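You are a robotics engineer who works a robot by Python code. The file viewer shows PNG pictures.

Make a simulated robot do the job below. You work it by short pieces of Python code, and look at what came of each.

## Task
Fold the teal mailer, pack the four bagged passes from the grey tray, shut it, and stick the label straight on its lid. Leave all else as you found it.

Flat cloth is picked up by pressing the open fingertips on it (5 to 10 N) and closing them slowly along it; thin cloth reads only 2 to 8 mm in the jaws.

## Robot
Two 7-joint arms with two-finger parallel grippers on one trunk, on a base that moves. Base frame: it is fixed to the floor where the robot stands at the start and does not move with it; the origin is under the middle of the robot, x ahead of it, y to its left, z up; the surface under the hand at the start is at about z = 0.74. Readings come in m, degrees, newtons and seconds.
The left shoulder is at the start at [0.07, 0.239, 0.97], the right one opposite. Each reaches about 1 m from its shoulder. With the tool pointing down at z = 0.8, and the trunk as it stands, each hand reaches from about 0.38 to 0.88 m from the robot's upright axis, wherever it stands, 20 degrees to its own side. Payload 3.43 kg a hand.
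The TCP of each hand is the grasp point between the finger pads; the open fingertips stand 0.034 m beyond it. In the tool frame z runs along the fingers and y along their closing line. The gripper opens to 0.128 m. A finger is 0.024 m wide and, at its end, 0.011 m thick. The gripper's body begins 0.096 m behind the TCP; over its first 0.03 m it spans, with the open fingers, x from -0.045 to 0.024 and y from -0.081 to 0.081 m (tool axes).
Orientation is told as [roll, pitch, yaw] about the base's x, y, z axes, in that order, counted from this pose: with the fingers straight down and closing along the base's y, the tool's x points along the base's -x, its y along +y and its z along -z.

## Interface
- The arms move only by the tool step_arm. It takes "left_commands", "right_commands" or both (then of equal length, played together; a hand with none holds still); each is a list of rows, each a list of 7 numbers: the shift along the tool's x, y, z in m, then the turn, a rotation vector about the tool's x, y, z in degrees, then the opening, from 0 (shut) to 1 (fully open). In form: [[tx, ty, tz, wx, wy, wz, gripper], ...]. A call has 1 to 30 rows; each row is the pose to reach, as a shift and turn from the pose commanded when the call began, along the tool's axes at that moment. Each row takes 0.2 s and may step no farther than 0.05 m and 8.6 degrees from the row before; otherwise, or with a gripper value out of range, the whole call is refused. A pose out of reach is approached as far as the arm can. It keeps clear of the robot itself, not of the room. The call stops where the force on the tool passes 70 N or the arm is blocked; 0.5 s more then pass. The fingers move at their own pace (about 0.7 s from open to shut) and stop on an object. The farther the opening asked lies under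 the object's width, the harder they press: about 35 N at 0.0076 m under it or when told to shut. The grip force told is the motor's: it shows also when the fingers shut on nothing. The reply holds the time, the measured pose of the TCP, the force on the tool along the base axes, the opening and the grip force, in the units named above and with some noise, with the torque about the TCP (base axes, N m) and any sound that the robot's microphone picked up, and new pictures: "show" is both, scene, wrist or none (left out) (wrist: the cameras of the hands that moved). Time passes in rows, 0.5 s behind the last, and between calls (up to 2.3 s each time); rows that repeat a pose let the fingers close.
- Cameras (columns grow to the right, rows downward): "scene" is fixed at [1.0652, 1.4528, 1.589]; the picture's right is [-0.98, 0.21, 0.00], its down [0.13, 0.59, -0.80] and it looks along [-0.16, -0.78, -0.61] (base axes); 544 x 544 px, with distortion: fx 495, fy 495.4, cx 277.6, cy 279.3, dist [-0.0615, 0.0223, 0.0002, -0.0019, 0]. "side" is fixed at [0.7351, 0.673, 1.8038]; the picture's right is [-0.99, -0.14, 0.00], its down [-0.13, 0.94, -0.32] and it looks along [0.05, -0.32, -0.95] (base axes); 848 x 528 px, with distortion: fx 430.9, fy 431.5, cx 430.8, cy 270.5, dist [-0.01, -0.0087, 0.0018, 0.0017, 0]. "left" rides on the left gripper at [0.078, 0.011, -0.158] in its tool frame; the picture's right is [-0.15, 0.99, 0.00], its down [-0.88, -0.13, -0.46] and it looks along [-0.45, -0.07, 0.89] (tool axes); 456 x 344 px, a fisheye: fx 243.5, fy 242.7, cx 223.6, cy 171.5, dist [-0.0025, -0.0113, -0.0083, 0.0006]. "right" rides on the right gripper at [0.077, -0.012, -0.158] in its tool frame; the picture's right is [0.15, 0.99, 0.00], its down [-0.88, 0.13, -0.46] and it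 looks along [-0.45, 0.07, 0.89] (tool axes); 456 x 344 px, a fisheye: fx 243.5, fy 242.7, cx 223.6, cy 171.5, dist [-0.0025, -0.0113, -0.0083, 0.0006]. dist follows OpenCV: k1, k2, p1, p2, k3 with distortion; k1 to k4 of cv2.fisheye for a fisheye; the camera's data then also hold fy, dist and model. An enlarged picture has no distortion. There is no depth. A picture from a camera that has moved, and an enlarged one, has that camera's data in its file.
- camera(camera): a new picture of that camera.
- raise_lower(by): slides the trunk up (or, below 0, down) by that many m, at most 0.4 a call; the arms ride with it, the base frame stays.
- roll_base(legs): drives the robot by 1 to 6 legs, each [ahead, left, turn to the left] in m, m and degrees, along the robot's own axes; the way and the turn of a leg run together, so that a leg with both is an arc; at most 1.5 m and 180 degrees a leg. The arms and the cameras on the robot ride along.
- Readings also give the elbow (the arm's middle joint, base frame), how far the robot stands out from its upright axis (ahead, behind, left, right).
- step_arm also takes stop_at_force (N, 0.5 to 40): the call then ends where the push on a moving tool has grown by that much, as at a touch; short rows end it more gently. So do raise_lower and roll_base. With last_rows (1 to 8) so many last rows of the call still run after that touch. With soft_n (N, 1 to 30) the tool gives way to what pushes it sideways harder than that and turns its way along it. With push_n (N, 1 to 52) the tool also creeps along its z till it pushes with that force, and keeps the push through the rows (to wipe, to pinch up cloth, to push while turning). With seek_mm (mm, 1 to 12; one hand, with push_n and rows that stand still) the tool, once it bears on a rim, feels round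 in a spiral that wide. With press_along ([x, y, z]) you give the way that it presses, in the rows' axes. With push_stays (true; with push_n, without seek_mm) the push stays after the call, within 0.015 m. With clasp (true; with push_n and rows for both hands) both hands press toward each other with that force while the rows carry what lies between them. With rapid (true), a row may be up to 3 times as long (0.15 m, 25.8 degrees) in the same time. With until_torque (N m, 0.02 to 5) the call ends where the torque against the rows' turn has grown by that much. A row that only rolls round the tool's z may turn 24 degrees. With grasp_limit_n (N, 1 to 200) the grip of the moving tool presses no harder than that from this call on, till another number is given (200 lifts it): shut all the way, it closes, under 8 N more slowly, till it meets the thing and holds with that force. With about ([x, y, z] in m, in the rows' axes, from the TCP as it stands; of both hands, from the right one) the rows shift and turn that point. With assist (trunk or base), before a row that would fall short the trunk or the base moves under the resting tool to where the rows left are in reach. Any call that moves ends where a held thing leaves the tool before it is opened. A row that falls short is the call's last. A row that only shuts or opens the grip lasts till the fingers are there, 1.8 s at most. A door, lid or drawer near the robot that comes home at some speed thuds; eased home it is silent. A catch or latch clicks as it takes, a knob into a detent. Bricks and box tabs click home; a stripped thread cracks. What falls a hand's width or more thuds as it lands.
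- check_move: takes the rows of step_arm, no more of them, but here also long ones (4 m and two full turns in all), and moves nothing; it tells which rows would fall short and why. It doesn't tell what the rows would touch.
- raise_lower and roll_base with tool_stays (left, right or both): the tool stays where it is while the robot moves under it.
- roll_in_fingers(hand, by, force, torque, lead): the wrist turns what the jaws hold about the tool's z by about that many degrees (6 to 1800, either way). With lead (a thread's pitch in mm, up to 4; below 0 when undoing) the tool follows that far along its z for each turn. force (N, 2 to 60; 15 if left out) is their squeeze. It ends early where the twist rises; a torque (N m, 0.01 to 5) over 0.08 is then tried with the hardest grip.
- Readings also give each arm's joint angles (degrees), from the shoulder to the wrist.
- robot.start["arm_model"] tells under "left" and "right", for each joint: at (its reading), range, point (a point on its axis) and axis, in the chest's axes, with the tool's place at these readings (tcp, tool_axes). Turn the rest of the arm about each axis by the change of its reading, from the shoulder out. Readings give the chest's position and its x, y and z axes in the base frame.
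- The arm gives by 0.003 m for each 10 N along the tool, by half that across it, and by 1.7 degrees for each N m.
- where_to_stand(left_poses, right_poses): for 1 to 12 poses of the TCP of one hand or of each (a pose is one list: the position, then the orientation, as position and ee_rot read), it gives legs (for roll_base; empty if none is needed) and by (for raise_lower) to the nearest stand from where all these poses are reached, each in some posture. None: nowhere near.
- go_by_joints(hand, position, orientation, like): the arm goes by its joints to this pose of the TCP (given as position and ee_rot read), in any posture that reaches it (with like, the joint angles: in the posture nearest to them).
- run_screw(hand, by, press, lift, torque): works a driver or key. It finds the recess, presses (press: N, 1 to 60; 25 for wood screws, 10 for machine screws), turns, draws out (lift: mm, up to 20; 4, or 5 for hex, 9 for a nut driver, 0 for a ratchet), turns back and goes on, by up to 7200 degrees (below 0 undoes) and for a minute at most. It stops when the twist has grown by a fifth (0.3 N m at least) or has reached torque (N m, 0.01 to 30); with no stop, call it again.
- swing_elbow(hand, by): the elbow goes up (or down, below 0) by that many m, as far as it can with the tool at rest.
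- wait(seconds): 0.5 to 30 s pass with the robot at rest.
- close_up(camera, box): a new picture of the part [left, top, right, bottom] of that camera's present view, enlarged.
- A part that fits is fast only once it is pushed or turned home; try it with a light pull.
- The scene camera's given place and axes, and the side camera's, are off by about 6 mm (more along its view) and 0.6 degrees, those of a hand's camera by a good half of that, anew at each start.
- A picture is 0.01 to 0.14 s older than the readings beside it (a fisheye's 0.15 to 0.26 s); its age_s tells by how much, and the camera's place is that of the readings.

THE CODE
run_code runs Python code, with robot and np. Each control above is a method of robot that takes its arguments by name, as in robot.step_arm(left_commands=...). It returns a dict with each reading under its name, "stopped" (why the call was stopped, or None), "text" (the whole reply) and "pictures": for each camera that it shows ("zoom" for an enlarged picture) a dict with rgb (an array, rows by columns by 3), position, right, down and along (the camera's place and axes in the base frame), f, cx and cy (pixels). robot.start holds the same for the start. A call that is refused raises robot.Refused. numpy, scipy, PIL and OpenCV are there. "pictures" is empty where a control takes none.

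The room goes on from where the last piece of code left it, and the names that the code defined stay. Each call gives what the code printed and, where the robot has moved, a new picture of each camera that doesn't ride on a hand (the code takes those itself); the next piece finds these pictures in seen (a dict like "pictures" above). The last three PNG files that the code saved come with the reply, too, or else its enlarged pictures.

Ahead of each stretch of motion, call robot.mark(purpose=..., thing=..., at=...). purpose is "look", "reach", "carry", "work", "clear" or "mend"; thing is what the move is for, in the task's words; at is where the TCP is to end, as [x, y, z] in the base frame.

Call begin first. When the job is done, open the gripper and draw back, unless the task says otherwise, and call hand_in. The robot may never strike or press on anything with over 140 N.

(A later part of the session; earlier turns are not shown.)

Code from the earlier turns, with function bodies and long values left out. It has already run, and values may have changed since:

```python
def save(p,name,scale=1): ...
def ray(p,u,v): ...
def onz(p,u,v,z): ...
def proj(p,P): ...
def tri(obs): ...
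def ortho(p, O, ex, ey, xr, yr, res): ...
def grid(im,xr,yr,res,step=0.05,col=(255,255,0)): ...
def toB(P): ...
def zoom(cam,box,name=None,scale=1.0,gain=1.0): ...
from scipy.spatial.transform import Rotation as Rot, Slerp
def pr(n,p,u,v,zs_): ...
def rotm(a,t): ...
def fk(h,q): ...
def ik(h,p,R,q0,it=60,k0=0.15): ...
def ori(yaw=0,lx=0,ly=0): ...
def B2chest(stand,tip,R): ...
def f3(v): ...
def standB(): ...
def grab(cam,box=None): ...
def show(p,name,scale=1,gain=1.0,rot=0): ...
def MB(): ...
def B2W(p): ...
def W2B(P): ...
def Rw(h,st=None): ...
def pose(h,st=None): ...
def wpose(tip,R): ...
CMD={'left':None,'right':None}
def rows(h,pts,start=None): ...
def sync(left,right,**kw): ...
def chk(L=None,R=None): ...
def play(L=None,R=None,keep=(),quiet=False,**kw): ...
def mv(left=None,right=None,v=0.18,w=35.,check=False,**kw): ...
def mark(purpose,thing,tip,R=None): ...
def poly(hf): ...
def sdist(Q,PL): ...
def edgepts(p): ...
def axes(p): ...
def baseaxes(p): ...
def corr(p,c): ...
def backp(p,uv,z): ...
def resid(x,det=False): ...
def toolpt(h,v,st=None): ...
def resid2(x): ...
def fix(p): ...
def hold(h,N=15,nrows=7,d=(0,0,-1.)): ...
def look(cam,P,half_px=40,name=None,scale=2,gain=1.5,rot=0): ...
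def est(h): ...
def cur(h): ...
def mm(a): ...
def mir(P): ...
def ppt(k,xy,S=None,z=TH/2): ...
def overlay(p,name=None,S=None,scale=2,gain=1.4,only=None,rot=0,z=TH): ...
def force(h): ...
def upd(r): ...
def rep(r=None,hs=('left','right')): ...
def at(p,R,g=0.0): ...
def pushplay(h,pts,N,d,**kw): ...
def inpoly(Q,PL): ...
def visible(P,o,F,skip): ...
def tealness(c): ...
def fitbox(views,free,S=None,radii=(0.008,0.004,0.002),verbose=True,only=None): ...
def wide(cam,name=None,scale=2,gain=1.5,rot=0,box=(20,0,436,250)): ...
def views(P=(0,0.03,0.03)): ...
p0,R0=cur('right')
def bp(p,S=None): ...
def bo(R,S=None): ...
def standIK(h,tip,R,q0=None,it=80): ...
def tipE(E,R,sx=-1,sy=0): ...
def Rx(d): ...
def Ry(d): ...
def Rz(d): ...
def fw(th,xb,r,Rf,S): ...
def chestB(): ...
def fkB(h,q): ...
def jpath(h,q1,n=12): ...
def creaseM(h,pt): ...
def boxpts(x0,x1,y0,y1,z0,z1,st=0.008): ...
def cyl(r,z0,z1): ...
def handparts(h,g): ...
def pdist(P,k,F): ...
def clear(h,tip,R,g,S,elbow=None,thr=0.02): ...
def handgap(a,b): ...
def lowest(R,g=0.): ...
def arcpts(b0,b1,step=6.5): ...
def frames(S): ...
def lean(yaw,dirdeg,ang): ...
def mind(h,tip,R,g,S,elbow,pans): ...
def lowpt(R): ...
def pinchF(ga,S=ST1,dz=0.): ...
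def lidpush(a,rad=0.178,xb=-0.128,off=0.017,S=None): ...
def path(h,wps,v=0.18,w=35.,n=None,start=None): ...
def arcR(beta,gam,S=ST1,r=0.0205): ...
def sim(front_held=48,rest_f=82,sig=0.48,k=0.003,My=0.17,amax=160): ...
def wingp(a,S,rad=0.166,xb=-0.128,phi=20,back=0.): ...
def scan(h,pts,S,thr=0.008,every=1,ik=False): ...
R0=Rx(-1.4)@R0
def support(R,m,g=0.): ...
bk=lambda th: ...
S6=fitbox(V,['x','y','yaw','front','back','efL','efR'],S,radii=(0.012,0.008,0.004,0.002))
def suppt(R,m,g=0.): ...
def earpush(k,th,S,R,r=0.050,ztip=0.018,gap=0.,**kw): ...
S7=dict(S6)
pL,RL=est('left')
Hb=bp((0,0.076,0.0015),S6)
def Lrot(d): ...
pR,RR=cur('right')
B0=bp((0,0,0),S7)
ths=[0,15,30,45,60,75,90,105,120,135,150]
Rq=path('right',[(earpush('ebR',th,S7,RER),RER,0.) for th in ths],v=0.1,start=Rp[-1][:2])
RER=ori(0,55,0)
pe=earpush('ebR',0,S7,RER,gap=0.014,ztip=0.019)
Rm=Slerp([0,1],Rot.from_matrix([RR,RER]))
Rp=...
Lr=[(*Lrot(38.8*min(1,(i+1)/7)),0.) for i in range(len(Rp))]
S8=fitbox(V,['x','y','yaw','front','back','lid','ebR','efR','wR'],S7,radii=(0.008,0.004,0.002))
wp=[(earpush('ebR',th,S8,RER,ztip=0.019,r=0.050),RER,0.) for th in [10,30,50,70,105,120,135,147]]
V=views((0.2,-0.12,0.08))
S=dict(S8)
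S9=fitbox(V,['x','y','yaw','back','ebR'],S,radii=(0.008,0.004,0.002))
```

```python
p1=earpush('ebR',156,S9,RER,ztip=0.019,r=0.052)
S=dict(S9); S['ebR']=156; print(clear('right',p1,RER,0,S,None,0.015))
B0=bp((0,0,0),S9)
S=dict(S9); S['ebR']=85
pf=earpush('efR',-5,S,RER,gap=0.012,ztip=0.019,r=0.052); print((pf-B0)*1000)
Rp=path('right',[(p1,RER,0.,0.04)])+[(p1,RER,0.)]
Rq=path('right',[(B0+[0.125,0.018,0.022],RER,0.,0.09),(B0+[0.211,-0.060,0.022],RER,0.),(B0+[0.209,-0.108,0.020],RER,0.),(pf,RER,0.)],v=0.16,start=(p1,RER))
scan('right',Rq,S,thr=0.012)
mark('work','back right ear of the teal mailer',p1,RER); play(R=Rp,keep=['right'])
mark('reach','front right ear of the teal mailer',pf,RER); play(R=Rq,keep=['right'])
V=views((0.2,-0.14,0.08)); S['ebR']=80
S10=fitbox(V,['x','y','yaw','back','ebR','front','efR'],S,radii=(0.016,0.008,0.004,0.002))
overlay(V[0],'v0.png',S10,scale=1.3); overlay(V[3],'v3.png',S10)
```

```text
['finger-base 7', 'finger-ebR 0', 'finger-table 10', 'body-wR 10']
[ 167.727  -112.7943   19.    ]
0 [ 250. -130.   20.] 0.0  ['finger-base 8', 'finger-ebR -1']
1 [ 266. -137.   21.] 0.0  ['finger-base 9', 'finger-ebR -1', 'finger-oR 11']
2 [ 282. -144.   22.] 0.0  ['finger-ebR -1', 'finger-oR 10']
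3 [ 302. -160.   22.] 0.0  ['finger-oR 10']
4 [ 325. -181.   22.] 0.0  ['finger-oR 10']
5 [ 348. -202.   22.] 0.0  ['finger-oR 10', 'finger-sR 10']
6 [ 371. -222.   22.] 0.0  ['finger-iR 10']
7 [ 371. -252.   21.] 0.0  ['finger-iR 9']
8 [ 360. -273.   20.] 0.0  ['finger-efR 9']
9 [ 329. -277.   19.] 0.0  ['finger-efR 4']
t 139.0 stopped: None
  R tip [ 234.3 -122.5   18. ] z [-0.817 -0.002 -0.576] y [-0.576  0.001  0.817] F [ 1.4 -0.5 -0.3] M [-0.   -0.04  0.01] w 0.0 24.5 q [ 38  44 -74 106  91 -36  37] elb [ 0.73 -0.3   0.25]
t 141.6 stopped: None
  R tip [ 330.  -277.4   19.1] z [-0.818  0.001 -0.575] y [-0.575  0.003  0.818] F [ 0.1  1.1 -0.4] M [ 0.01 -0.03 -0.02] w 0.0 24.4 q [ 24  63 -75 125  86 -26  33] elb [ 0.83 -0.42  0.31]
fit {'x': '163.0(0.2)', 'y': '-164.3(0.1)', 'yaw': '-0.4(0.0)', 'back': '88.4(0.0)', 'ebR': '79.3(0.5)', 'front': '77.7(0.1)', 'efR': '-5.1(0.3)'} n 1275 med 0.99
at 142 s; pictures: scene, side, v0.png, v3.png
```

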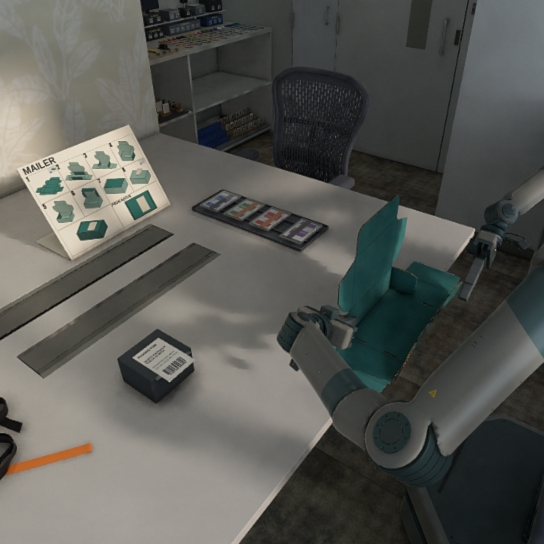

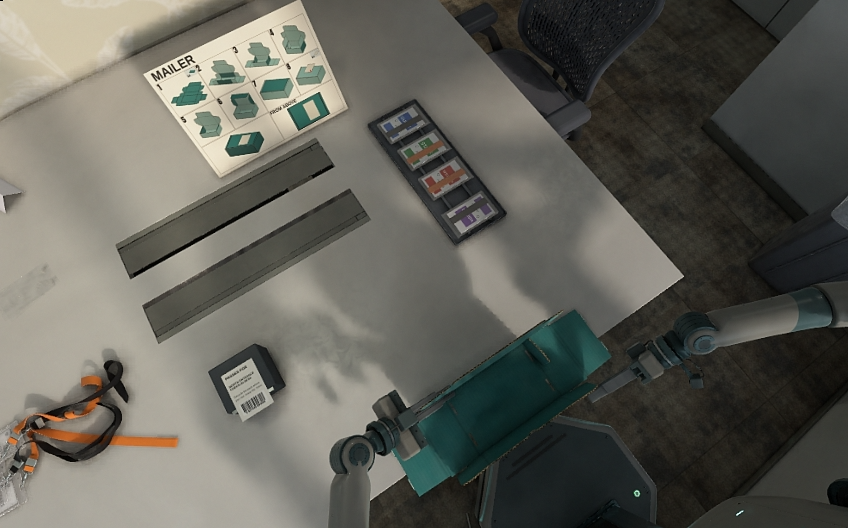

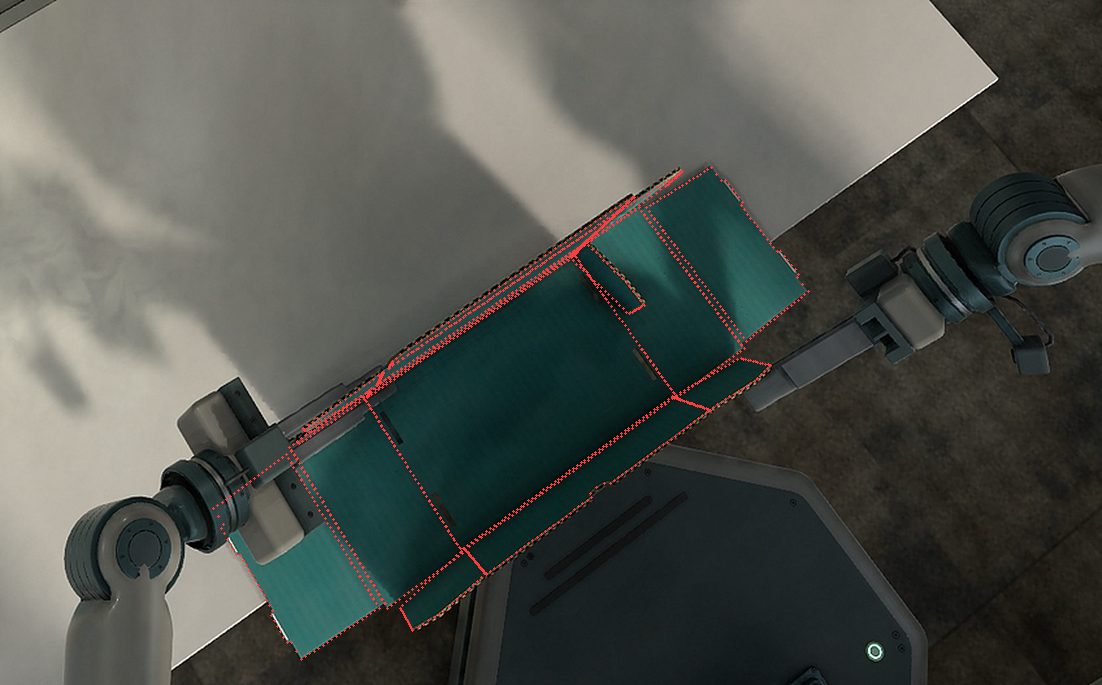

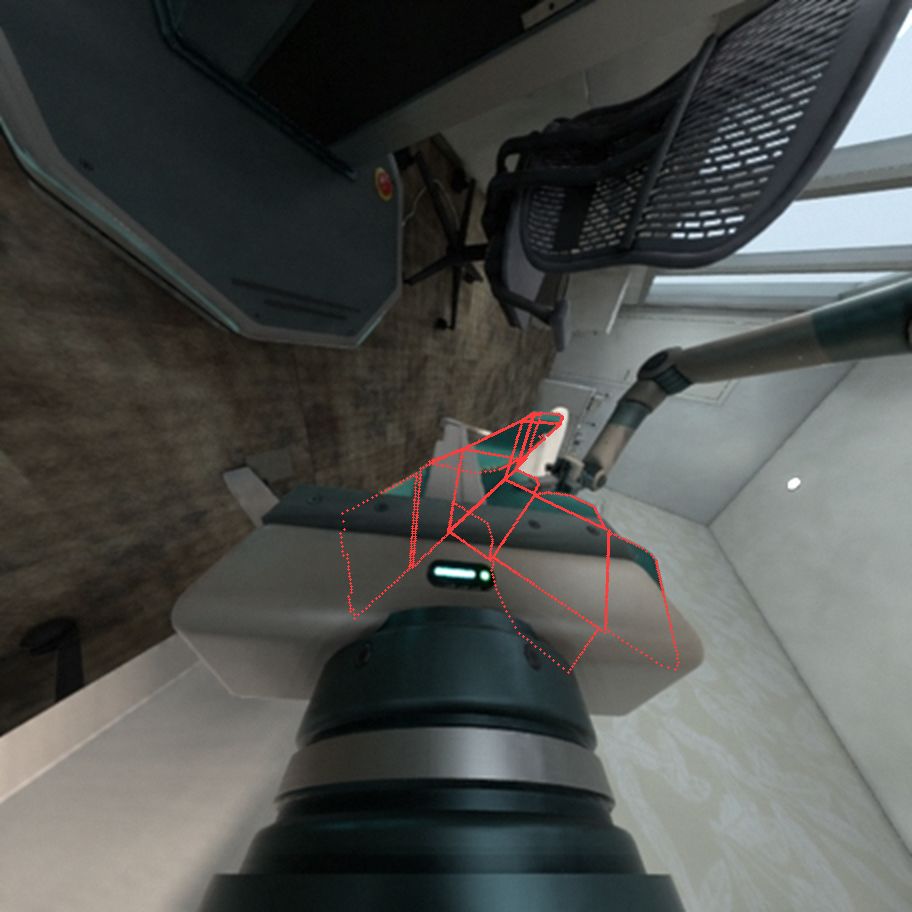

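```python
fk=lambda th:np.interp(th,[0,20,50,90,120,160],[84,94,88,78,71,65])
ths=[10,30,50,70,105,120,135,148,160]
wp=[(earpush('efR',th,S10,RER,ztip=0.019,r=0.052,front=fk(th)),RER,0.) for th in ths]
for th,w in zip(ths,wp):
    S=dict(S10); S.update(efR=th,front=fk(th)); print(th,((w[0]-B0)*1000).round(),clear('right',w[0],RER,0,S,None,0.012))
Rp=path('right',wp,v=0.075); 
mark('work','front right ear of the teal mailer',wp[-1][0],RER)
r=play(R=Rp,keep=['right']); rep(None,['left'])
V=views((0.2,-0.14,0.08)); S=dict(S10); S.update(efR=155,front=66)
S11=fitbox(V,['x','y','yaw','ebR','front','efR'],S,radii=(0.012,0.008,0.004,0.002))
overlay(V[0],'v0.png',S11,scale=1.3); overlay(V[3],'v3.png',S11)
```

```text
10 [170. -82.  19.] ['finger-efR 0', 'finger-oR 7']
30 [167. -64.  19.] ['finger-efR 0', 'finger-oR 7']
50 [156. -51.  19.] ['finger-efR 0', 'finger-oR 7']
70 [141. -43.  19.] ['finger-efR 0', 'finger-oR 7']
105 [110. -21.  19.] ['finger-base 7', 'finger-efR 0', 'finger-ebR 11', 'finger-oR 7', 'finger-table 10']
120 [ 97. -25.  19.] ['finger-base 7', 'finger-efR 0', 'finger-table 10']
135 [ 85. -33.  19.] ['finger-base 7', 'finger-efR 0']
148 [ 73. -41.  19.] ['finger-base 7', 'finger-efR 0']
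160 [ 63. -48.  19.] ['finger-base 7', 'finger-efR 1']
t 144.6 stopped: None
  R tip [ 225.  -213.8   17.1] z [-0.818  0.001 -0.575] y [-0.575  0.003  0.818] F [-0.2  1.   0.4] M [ 0.01 -0.01  0.01] w 0.0 24.6 q [ 31  47 -75 119  71 -33  53] elb [ 0.75 -0.35  0.24]
  L tip [ 65.5 -85.9  41.7] z [ 0.866 -0.004 -0.5  ] y [ 0.003  1.    -0.004] F [-0.5  0.   3.8] M [-0.04  0.09 -0.14] w 0.0024 35.4 q [ 23  49 -44  96 110 -59 -80] elb [-0.32 -0.38  0.24]
fit {'x': '161.4(0.1)', 'y': '-164.9(0.1)', 'yaw': '-0.8(0.0)', 'ebR': '76.7(0.5)', 'front': '75.4(0.1)', 'efR': '160.3(0.3)'} n 1373 med 1.16
at 145 s; pictures: scene, side, v0.png, v3.png
```

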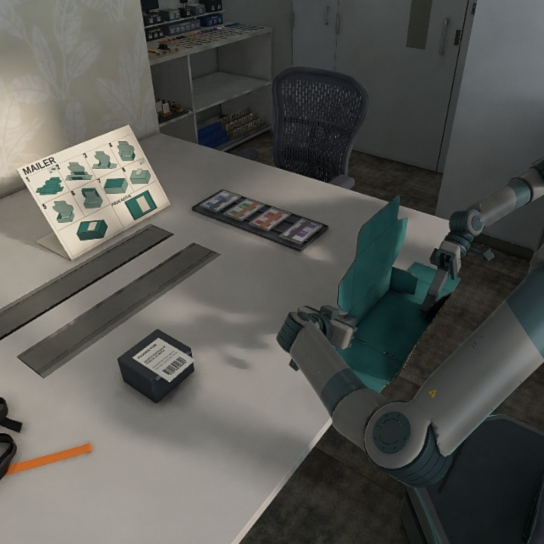

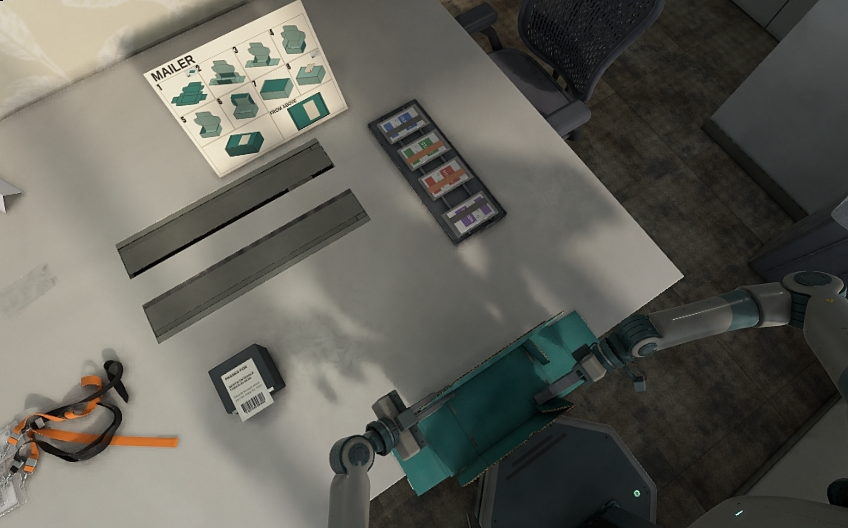

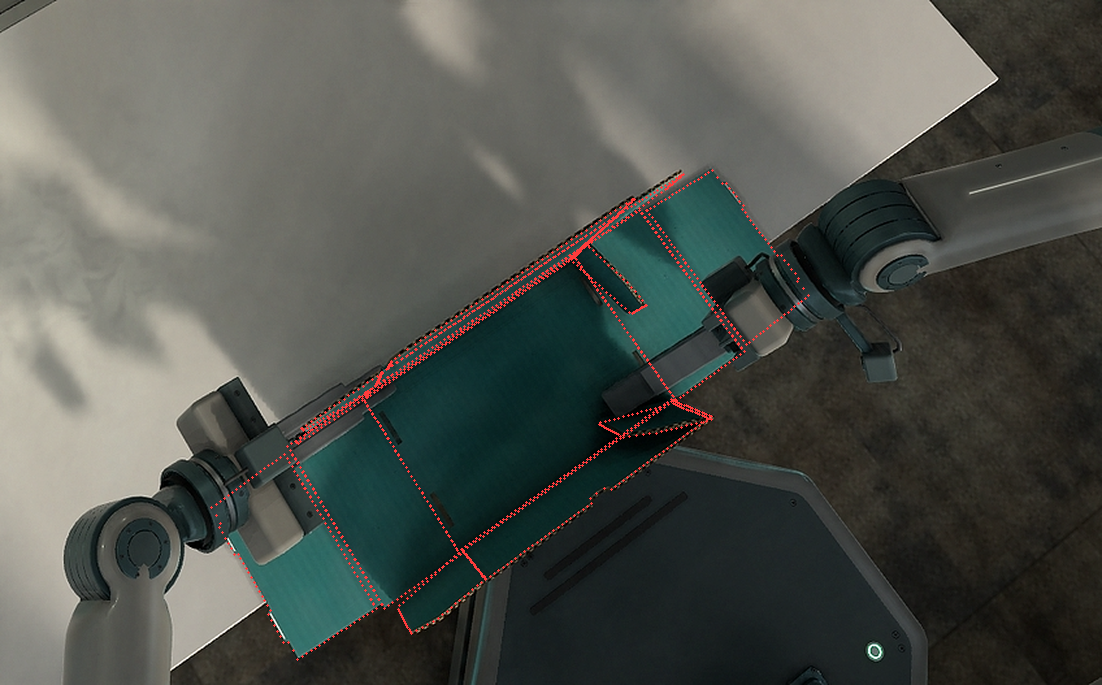

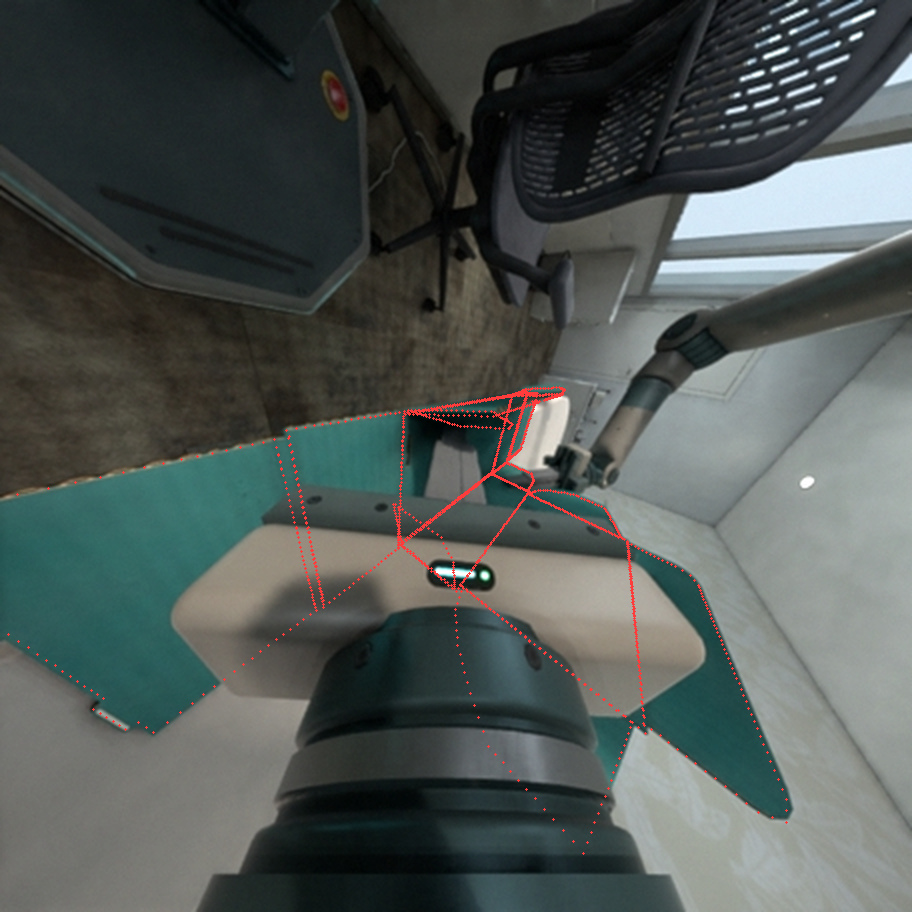

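```python
def sideS(S,sx,al,psi):
    K='R' if sx>0 else 'L'; S=dict(S); S['o'+K]=al; s=min(psi,90)*0.5+0.5*min(psi/2,90); S['s'+K]=s; S['i'+K]=psi-s; return S
def sidepose(S,sx,al,psi,R,gap,yb,r1=0.051,off=0.):
    "inner finger touches the inner wall's outside face at r1; gap in m"
    K='R' if sx>0 else 'L'; Ri,ti=frames(sideS(S,sx,al,psi))['i'+K]
    n=-Ri[:,2]; P=Ri@np.array([sx*(0.2015+r1),yb,0])+ti; c=sx*R[:,1]
    k=np.clip(-(n@c)/0.15,-1,1)*0.5+0.5
    return P+n*off-c*(gap/2+0.011*k)
S12=dict(S11); S12.update(efR=82,ebR=76,front=77); B0=bp((0,0,0),S12); A0=frames(S12)['base'][0]
def Rside(sx,lam,dr=0.): return A0@Rz(-sx*dr)@ori(0,sx*lam,0)
als=[0,12,25,40,55,70,82,90]
wpA=[]
for al in als:
    R=Rside(1,62,np.interp(al,[0,25,70],[14,12,0])); yb=np.interp(al,[0,25,82],[-0.046,-0.044,-0.008])
    p=sidepose(S12,1,al,0,R,0,yb,off=np.interp(al,[0,25],[0.016,0.]))
    wpA.append((p,R,0.)); S=sideS(S12,1,al,0); S.update(back=83); q,e,er,el=standIK('right',p,R)
    print(al,((p-B0)*1000).round(),q,e,el,clear('right',p,R,0,S,el,0.012))
R0=wpA[0][1]; p0=wpA[0][0]-[0,0,0.003]
Rm=Slerp([0,1],Rot.from_matrix([RER,R0]))
RpA=path('right',[(B0+[0.110,-0.024,0.022],RER,0.,0.09),(B0+[0.17,-0.035,0.026],Rm(0.3).as_matrix(),0.),(B0+[0.285,-0.054,0.024],R0,0.),(p0-0.046*R0[:,2]+[0.002,0,0.004],R0,0.,0.1),(p0,R0,0.,0.08)],v=0.16)
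scan('right',RpA,S12,thr=0.012,ik=True)
def tablegap(h,p,R,g=0.):
    P=np.vstack(list(handparts(h,g).values()))@R.T+p; return round(float(np.hypot(np.maximum(0,-0.181-P[:,1]),np.maximum(0,P[:,2])).min()*1000))
print([tablegap('right',*x) for x in RpA+wpA])
```

```text
Traceback (most recent call last):
  File "code95", line 16, in <module>
    wpA.append((p,R,0.)); S=sideS(S12,1,al,0); S.update(back=83); q,e,er,el=standIK('right',p,R)
                                                                            ~~~~~~~^^^^^^^^^^^^^
  File "code37", line 12, in standIK
    q,e,er,P=ik(h,p,Rr,q0 if q0 is not None else ST[h+'_joint angles'],it,0.05)
             ~~^^^^^^^^^^^^^^^^^^^^^^^^^^^^^^^^^^^^^^^^^^^^^^^^^^^^^^^^^^^^^^^^
  File "code11", line 18, in ik
    t,Rc,P,A=fk(h,q)
             ~~^^^^^
TypeError: <lambda>() takes 1 positional argument but 2 were given
at 145 s; pictures: none, as the robot has not moved
```

```python
import linecache,re,ast
src={}
for k in list(linecache.cache):
    if k.startswith('code'):
        try:
            t=''.join(linecache.getlines(k)); 
            for nd in ast.parse(t).body:
                if isinstance(nd,ast.FunctionDef): src.setdefault(nd.name,[]).append((k,ast.get_source_segment(t,nd)))
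        except Exception as e: print(k,e)
print(src.get('fk'))
print(sorted(src))
print([n for n in src if not callable(globals().get(n))])
```

```text
[('code11', "def fk(h,q):\n    m=_AM[h];R=np.eye(3);t=np.zeros(3);P=[];A=[]\n    for i in range(7):\n        P.append(R@m['pt'][i]+t);A.append(R@m['ax'][i])\n        Ri=rotm(m['ax'][i],np.radians(q[i]-m['at'][i]))\n        t=R@(m['pt'][i]-Ri@m['pt'][i])+t;R=R@Ri\n    return R@m['tcp']+t,R@m['R'],np.array(P),np.array(A)")]
['B2W', 'B2chest', 'Lrot', 'MB', 'Rside', 'Rw', 'Rx', 'Ry', 'Rz', 'W2B', 'arcR', 'arcpts', 'at', 'axes', 'backp', 'baseaxes', 'bo', 'boxpts', 'bp', 'chestB', 'chk', 'clear', 'corr', 'creaseM', 'cur', 'cyl', 'earpush', 'edgepts', 'est', 'f3', 'fitbox', 'fix', 'fk', 'fkB', 'force', 'frames', 'fw', 'grab', 'grid', 'handgap', 'handparts', 'hold', 'ik', 'inpoly', 'jpath', 'lean', 'lidpush', 'look', 'lowest', 'lowpt', 'mark', 'mind', 'mir', 'mm', 'mv', 'onz', 'ori', 'ortho', 'overlay', 'path', 'pdist', 'pinchF', 'play', 'poly', 'pose', 'ppt', 'pr', 'proj', 'pushplay', 'ray', 'rep', 'resid', 'resid2', 'rotm', 'rows', 'save', 'scan', 'sdist', 'show', 'sideS', 'sidepose', 'sim', 'standB', 'standIK', 'support', 'suppt', 'sync', 'tablegap', 'tealness', 'tipE', 'toB', 'toolpt', 'tri', 'upd', 'views', 'visible', 'wide', 'wingp', 'wpose', 'zoom']
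['tablegap']
at 145 s; pictures: none, as the robot has not moved
```

```python
exec(src['fk'][0][1])
def tablegap(h,p,R,g=0.):
    P=np.vstack(list(handparts(h,g).values()))@R.T+p; return round(float(np.hypot(np.maximum(0,-0.181-P[:,1]),np.maximum(0,P[:,2])).min()*1000))
wpA=[]
for al in als:
    R=Rside(1,62,np.interp(al,[0,25,70],[14,12,0])); yb=np.interp(al,[0,25,82],[-0.046,-0.044,-0.008])
    p=sidepose(S12,1,al,0,R,0,yb,off=np.interp(al,[0,25],[0.016,0.]))
    wpA.append((p,R,0.)); S=sideS(S12,1,al,0); S.update(back=83); q,e,er,el=standIK('right',p,R)
    print(al,((p-B0)*1000).round(),q,e,el,clear('right',p,R,0,S,el,0.012))
R0=wpA[0][1]; p0=wpA[0][0]-[0,0,0.003]
Rm=Slerp([0,1],Rot.from_matrix([RER,R0]))
RpA=path('right',[(B0+[0.110,-0.024,0.022],RER,0.,0.09),(B0+[0.17,-0.035,0.026],Rm(0.3).as_matrix(),0.),(B0+[0.285,-0.054,0.024],R0,0.),(p0-0.046*R0[:,2]+[0.002,0,0.004],R0,0.,0.1),(p0,R0,0.,0.08)],v=0.16)
scan('right',RpA,S12,thr=0.012,ik=True)
print([tablegap('right',*x) for x in RpA+wpA])
```

```text
0 [257. -51. -26.] [ -5.  59. -40. 108. 120. -32.  -4.] 0.0 [ 0.82 -0.52  0.27] ['finger-iR 0']
12 [256. -50.  10.] [ -2.  64. -43. 113. 120. -29.  -1.] 0.0 [ 0.84 -0.5   0.3 ] ['finger-iR 0']
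25 [245. -49.  47.] [  5.  68. -49. 118. 119. -26.   5.] 0.0 [ 0.85 -0.48  0.32] ['finger-iR -1']
40 [226. -38.  77.] [ 15.  68. -55. 120. 116. -29.  11.] 0.0 [ 0.85 -0.46  0.33] ['finger-iR -1']
55 [201. -28. 102.] [ 23.  66. -59. 121. 113. -33.  18.] 0.0 [ 0.84 -0.43  0.33] ['finger-iR -1']
70 [170. -18. 118.] [ 30.  62. -62. 121. 109. -37.  24.] 0.0 [ 0.83 -0.39  0.32] ['finger-iR 0']
82 [143. -10. 125.] [ 33.  59. -64. 122. 104. -36.  31.] 0.0 [ 0.81 -0.37  0.31] ['finger-iR 0']
90 [124. -10. 127.] [ 35.  57. -66. 123. 100. -35.  36.] 0.0 [ 0.8  -0.36  0.3 ] ['finger-iR 0']
0 [ 240. -205.   20.] 0.0 [ 30  48 -72 117  77 -35  47] 0.0 [ 0.76 -0.36  0.24] ['finger-base 8', 'finger-efR -1']
1 [ 255. -197.   21.] 0.0 [ 29  49 -69 117  81 -36  42] 0.0 [ 0.76 -0.36  0.24] ['finger-base 9', 'finger-efR -1']
2 [ 270. -190.   22.] 0.0 [ 27  50 -66 116  85 -38  38] 0.0 [ 0.77 -0.37  0.25] ['finger-base 10', 'finger-efR -1', 'finger-oR 10']
3 [ 298. -194.   24.] 0.0 [ 23  53 -62 116  89 -37  34] 0.0 [ 0.79 -0.4   0.26] ['finger-efR 6', 'finger-oR 12']
4 [ 327. -199.   26.] 0.0 [ 18  56 -58 117  93 -36  29] 0.0 [ 0.8  -0.42  0.27] []
5 [ 356. -204.   26.] 0.0 [ 12  59 -52 117  99 -34  22] 0.0 [ 0.82 -0.45  0.28] []
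6 [ 386. -209.   25.] 0.0 [  4  61 -44 116 105 -34  15] 0.0 [ 0.83 -0.48  0.28] []
7 [ 415. -214.   25.] 0.0 [ -6  61 -34 115 110 -36   9] 0.0 [ 0.83 -0.52  0.28] ['finger-iR 12']
8 [ 444. -219.   24.] 0.0 [-16  59 -21 113 113 -40   4] 0.0 [ 0.82 -0.55  0.28] []
9 [ 454. -223.    9.] 0.0 [-19  55 -15 111 110 -46   3] 0.0 [ 0.81 -0.58  0.26] []
10 [ 456. -225.   -5.] 0.0 [-21  50 -11 109 108 -50   3] 0.0 [ 0.79 -0.59  0.23] ['finger-iR 8']
11 [ 443. -222.  -13.] 0.0 [-20  47 -11 108 104 -52   5] 0.0 [ 0.77 -0.59  0.22] ['finger-iR 1']
12 [ 431. -219.  -21.] 0.0 [-19  44 -11 108 101 -53   6] 0.0 [ 0.76 -0.59  0.2 ] ['finger-iR 3']
13 [ 418. -216.  -29.] 0.0 [-18  42 -12 107  99 -54   7] 0.0 [ 0.74 -0.59  0.19] ['finger-iR 0']
[16, 13, 13, 15, 18, 20, 23, 27, 31, 31, 32, 28, 25, 22, 22, 23, 44, 69, 92, 108, 116, 117]
at 145 s; pictures: none, as the robot has not moved
```

```python
ps=fix(grab('side'))
for uv in [(750,262),(790,300),(845,330),(703,125),(800,195),(848,205)]:
    print(uv,[W2B(onz(ps,*uv,z)).round(2) for z in (0.0,0.74)])
p0=wpA[0][0]-[0,0,0.007]
RpA=path('right',[(B0+[0.110,-0.024,0.022],RER,0.,0.09),(B0+[0.17,-0.035,0.027],Rm(0.3).as_matrix(),0.),(B0+[0.287,-0.054,0.025],R0,0.),(p0-0.044*R0[:,2]+[0.004,0,-0.003],R0,0.,0.1),(p0,R0,0.,0.08)],v=0.16)
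scan('right',RpA,S12,thr=0.012); r=chk(None,RpA+wpA[1:])
z=zoom('side',[640,120,848,400],'z.png',1.0,2.0)
```

```text
(750, 262) [array([ 1.55, -0.35, -0.74]), array([ 0.91, -0.25,  0.  ])]
(790, 300) [array([ 1.57, -0.57, -0.74]), array([ 0.92, -0.38,  0.  ])]
(845, 330) [array([ 1.67, -0.8 , -0.74]), array([ 0.98, -0.51,  0.  ])]
(703, 125) [array([ 1.9 ,  0.29, -0.74]), array([1.12, 0.13, 0.  ])]
(800, 195) [array([ 2.01, -0.25, -0.74]), array([ 1.18, -0.19,  0.  ])]
(848, 205) [array([ 2.17, -0.41, -0.74]), array([ 1.28, -0.29,  0.  ])]
0 [ 240. -205.   20.] 0.0  ['finger-base 8', 'finger-efR -1']
1 [ 256. -197.   21.] 0.0  ['finger-base 9', 'finger-efR -1']
2 [ 271. -189.   22.] 0.0  ['finger-base 10', 'finger-efR -1', 'finger-oR 10']
3 [ 301. -194.   25.] 0.0  ['finger-efR 10']
4 [ 332. -200.   27.] 0.0  []
5 [ 362. -205.   26.] 0.0  []
6 [ 392. -210.   26.] 0.0  []
7 [ 422. -215.   25.] 0.0  []
8 [ 449. -219.   22.] 0.0  []
9 [ 454. -222.    4.] 0.0  ['finger-iR 11']
10 [ 460. -226.  -15.] 0.0  []
11 [ 446. -222.  -21.] 0.0  ['finger-iR 9']
12 [ 432. -219.  -27.] 0.0  ['finger-iR 8']
13 [ 418. -216.  -33.] 0.0  ['finger-iR 1']
check: every row is in reach
at 145 s; pictures: scene, side, z.png
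```

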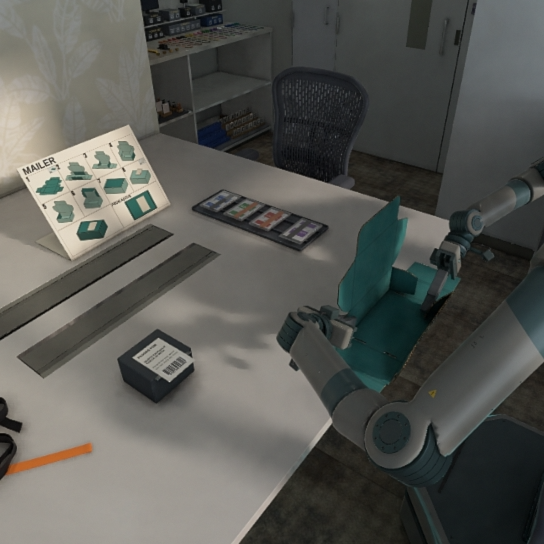

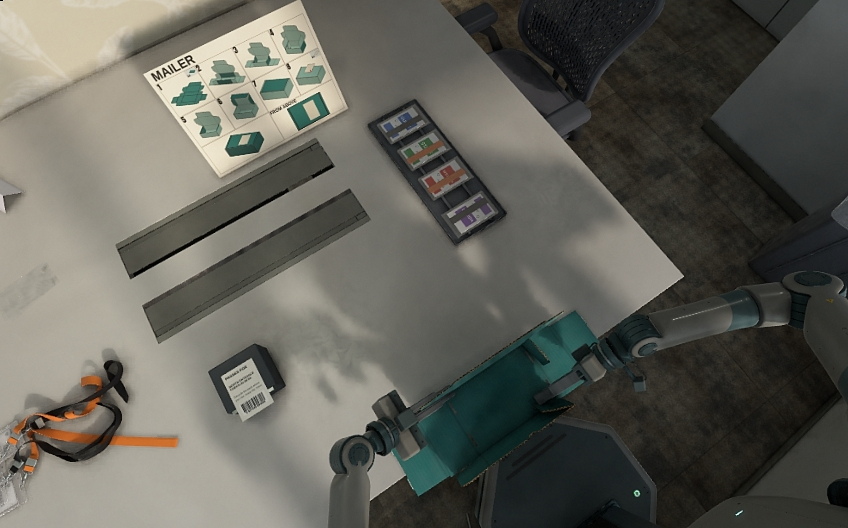

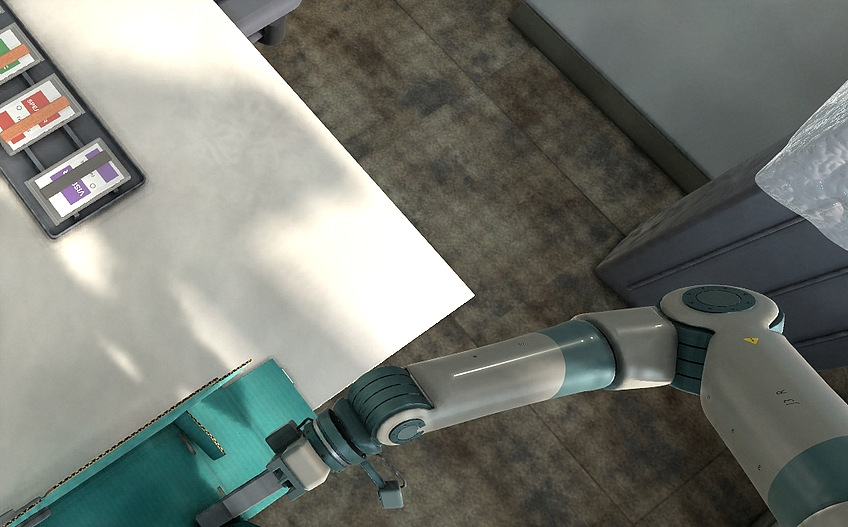

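```python
CMD['left']=None; pL,RL=est('left'); Hb=bp((0,0.076,0.0015),S12); Ax=A0[:,0]
def Lrot(d):
    A=Rot.from_rotvec(Ax*np.radians(d)).as_matrix(); return Hb+A@(pL-Hb),A@RL
mark('reach','right side flap of the teal mailer',p0,R0)
Lr=[(*Lrot(-5.5*np.clip((i-5)/6,0,1)),0.) for i in range(len(RpA))]
r=play(Lr,RpA,keep=['left','right'])
if np.linalg.norm(force('right'))<4:
    Rp=path('right',wpA[1:5],v=0.085)
    mark('work','right side flap of the teal mailer',*wpA[4][:2])
    r=play(R=Rp,keep=['right']); rep(None,['left'])
V=views((0.25,-0.14,0.08)); S=sideS(S12,1,52,4); S.update(back=83)
S13=fitbox(V,['x','y','yaw','ebR','front','efR','back','oR','sR','roll'],S,radii=(0.012,0.008,0.004,0.002))
overlay(V[0],'v0.png',S13,scale=1.3); overlay(V[1],'v1.png',S13); overlay(V[3],'v3.png',S13)
```

```text
t 148.6 stopped: None
  L tip [ 66.3 -82.6  40.1] z [ 0.867 -0.057 -0.495] y [ 0.005  0.994 -0.105] F [ 0.  -0.6  1. ] M [-0.07 -0.34  0.04] w 0.0024 34.9 q [ 26  48 -45  93 112 -62 -76] elb [-0.32 -0.37  0.24]
  R tip [ 418.3 -214.7  -32.6] z [-0.852  0.22  -0.476] y [-0.46   0.119  0.88 ] F [-0.1  0.2 -0.4] M [-0.01 -0.01  0.02] w 0.0 24.7 q [  4  63 -54 107 131 -26 -14] elb [ 0.83 -0.49  0.29]
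t 151.1 stopped: None
  R tip [ 363.4 -194.2  100.9] z [-0.878  0.074 -0.473] y [-0.471  0.036  0.881] F [ 0.7 -1.  -0.6] M [ 0.01 -0.03  0.02] w 0.0 24.1 q [ 28  68 -66 122 115 -29  16] elb [ 0.85 -0.42  0.35]
  L tip [ 65.4 -82.5  39.7] z [ 0.866 -0.052 -0.497] y [ 0.     0.995 -0.105] F [-1.   2.1  2.2] M [-0.03 -0.16  0.19] w 0.0024 35.0 q [ 26  48 -45  93 112 -62 -76] elb [-0.32 -0.37  0.24]
fit {'x': '161.9(0.1)', 'y': '-162.7(0.1)', 'yaw': '0.5(0.0)', 'ebR': '84.5(0.4)', 'front': '76.8(0.2)', 'efR': '77.1(0.5)', 'back': '82.9(0.0)', 'oR': '48.5(0.6)', 'sR': '8.2(1.1)', 'roll': '0.2(0.1)'} n 1346 med 1.18
at 151 s; pictures: scene, side, v0.png, v1.png, v3.png
```

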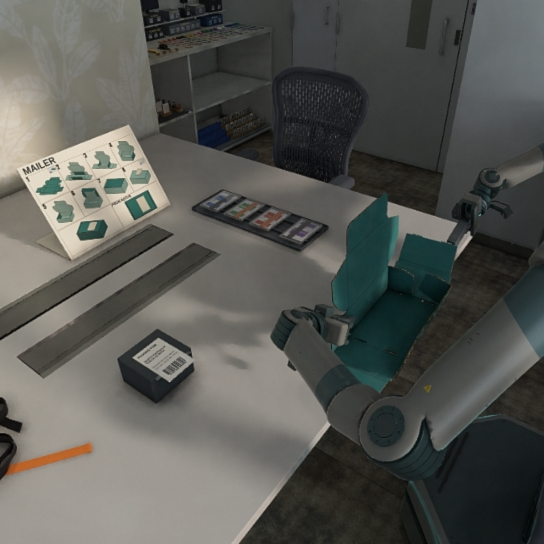

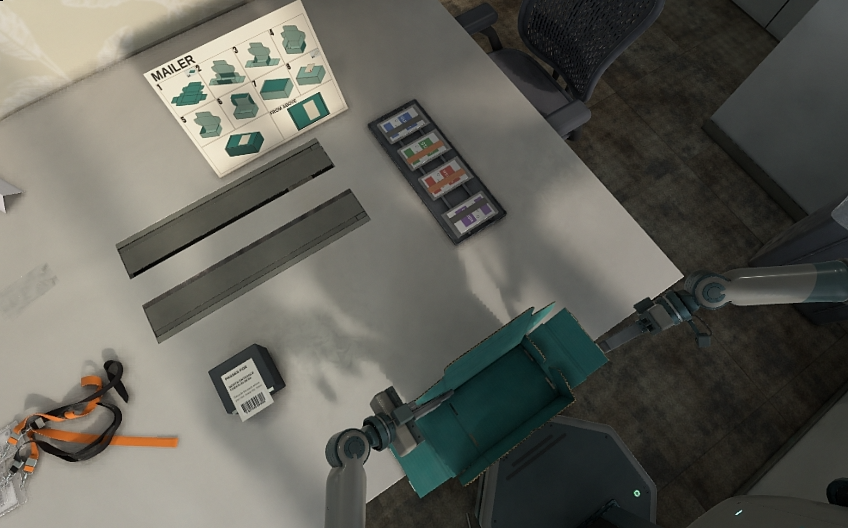

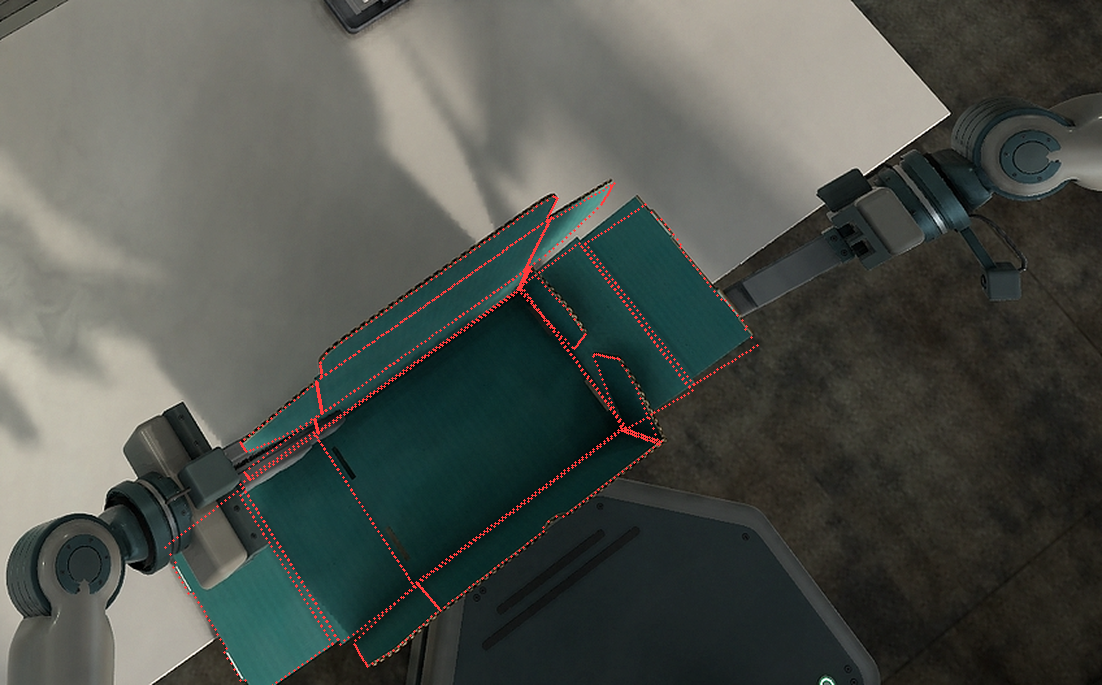

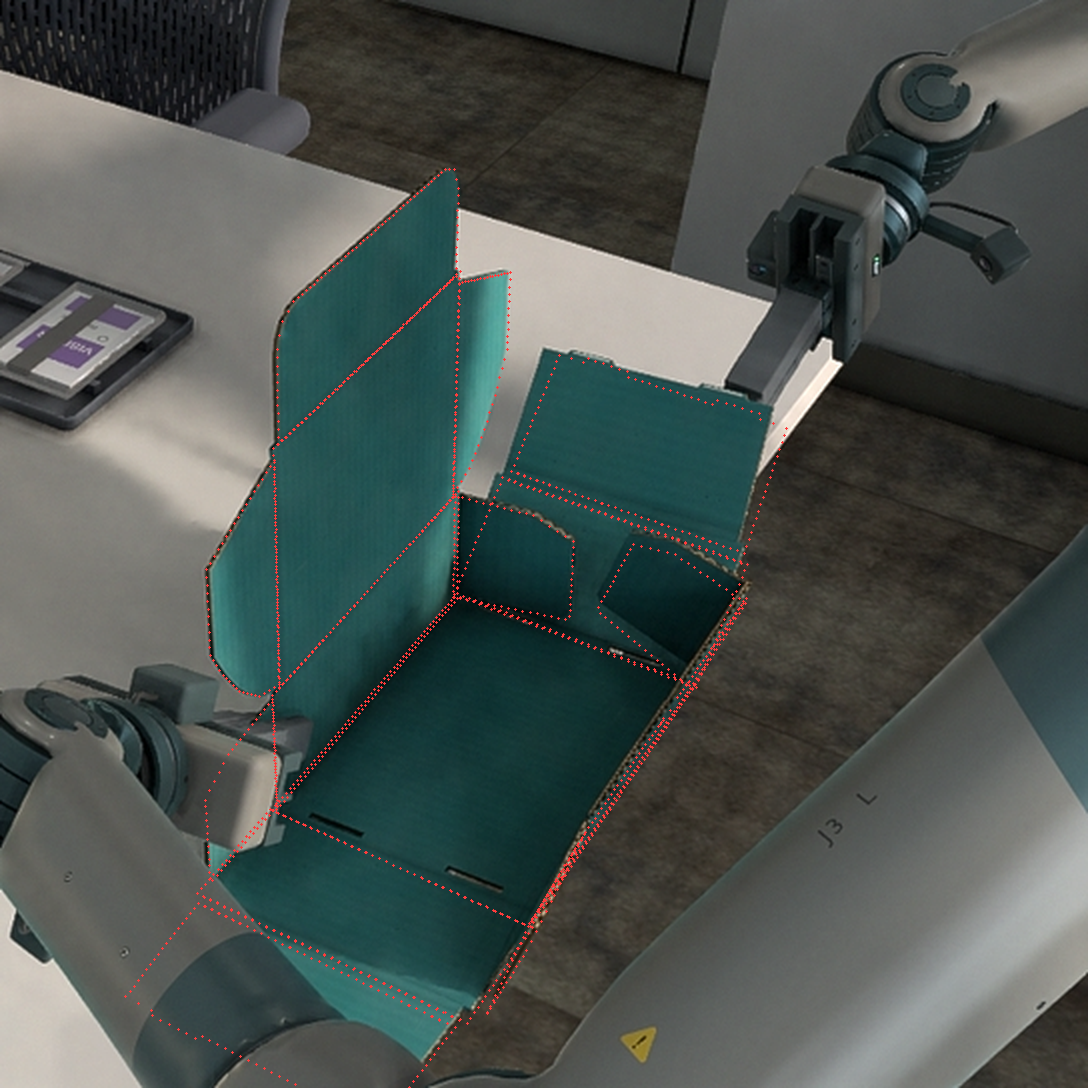

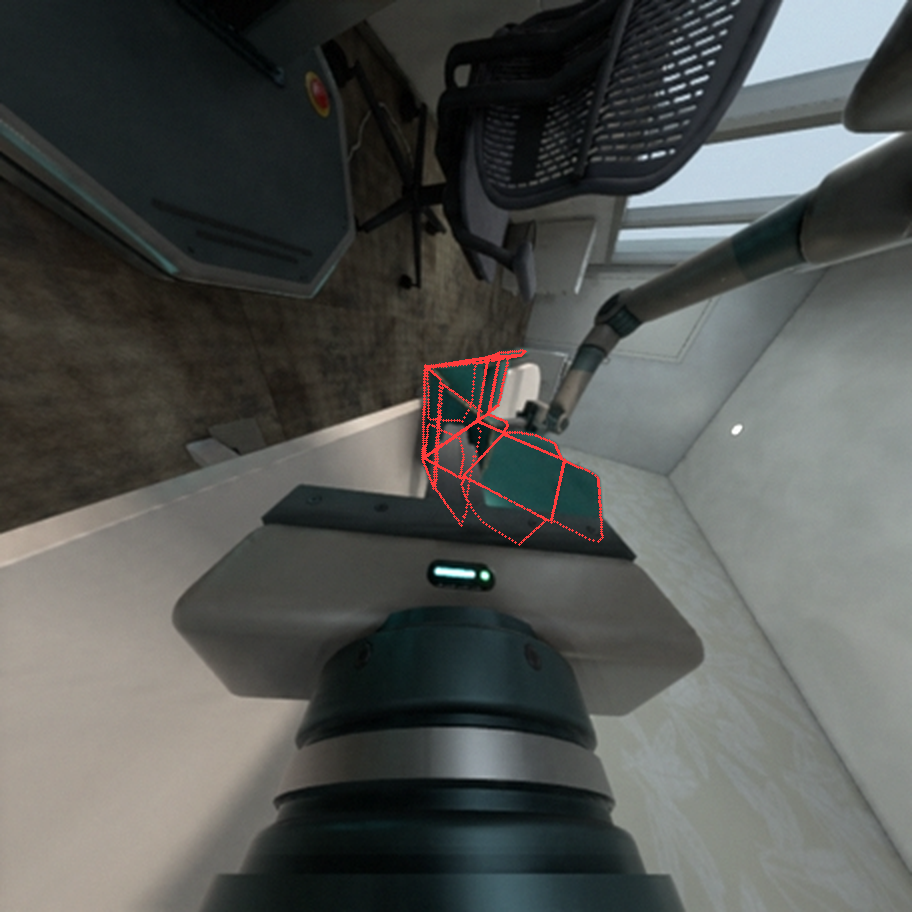

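```python
S=dict(S13); S['beta']=2
S13=fitbox(V,['x','y','yaw','ebR','front','efR','back','oR','sR','roll','beta','lid','wR'],S,radii=(0.008,0.004,0.002))
overlay(V[1],'v1.png',S13)
S=dict(S13); 
for al in (65,70,75,80,85,90):
    S2_=sideS(S13,1,al-3,6); F=frames(S2_); R,t=F['iR']; P=np.array([[x,y,0.0015] for x,y in zip(np.linspace(0.2015,0.278,9),np.linspace(0.0734,0.0703,9))])@R.T+t
    print(al,(pdist(P,'wR',F).min()*1000).round(1),(pdist(P,'lid',F).min()*1000).round(1))
```

```text
fit {'x': '162.7(0.1)', 'y': '-162.6(0.1)', 'yaw': '0.6(0.0)', 'ebR': '84.5(0.4)', 'front': '74.1(0.1)', 'efR': '80.0(0.5)', 'back': '88.4(0.2)', 'oR': '52.7(0.5)', 'sR': '3.6(1.0)', 'roll': '-0.1(0.0)', 'beta': '3.7(0.1)', 'lid': '-1.7(0.2)', 'wR': '-0.1(0.3)'} n 1487 med 0.9
65 13.3 48.4
70 8.0 41.7
75 6.1 34.8
80 5.0 27.9
85 4.5 20.8
90 3.8 13.6
at 151 s; pictures: v1.png
```

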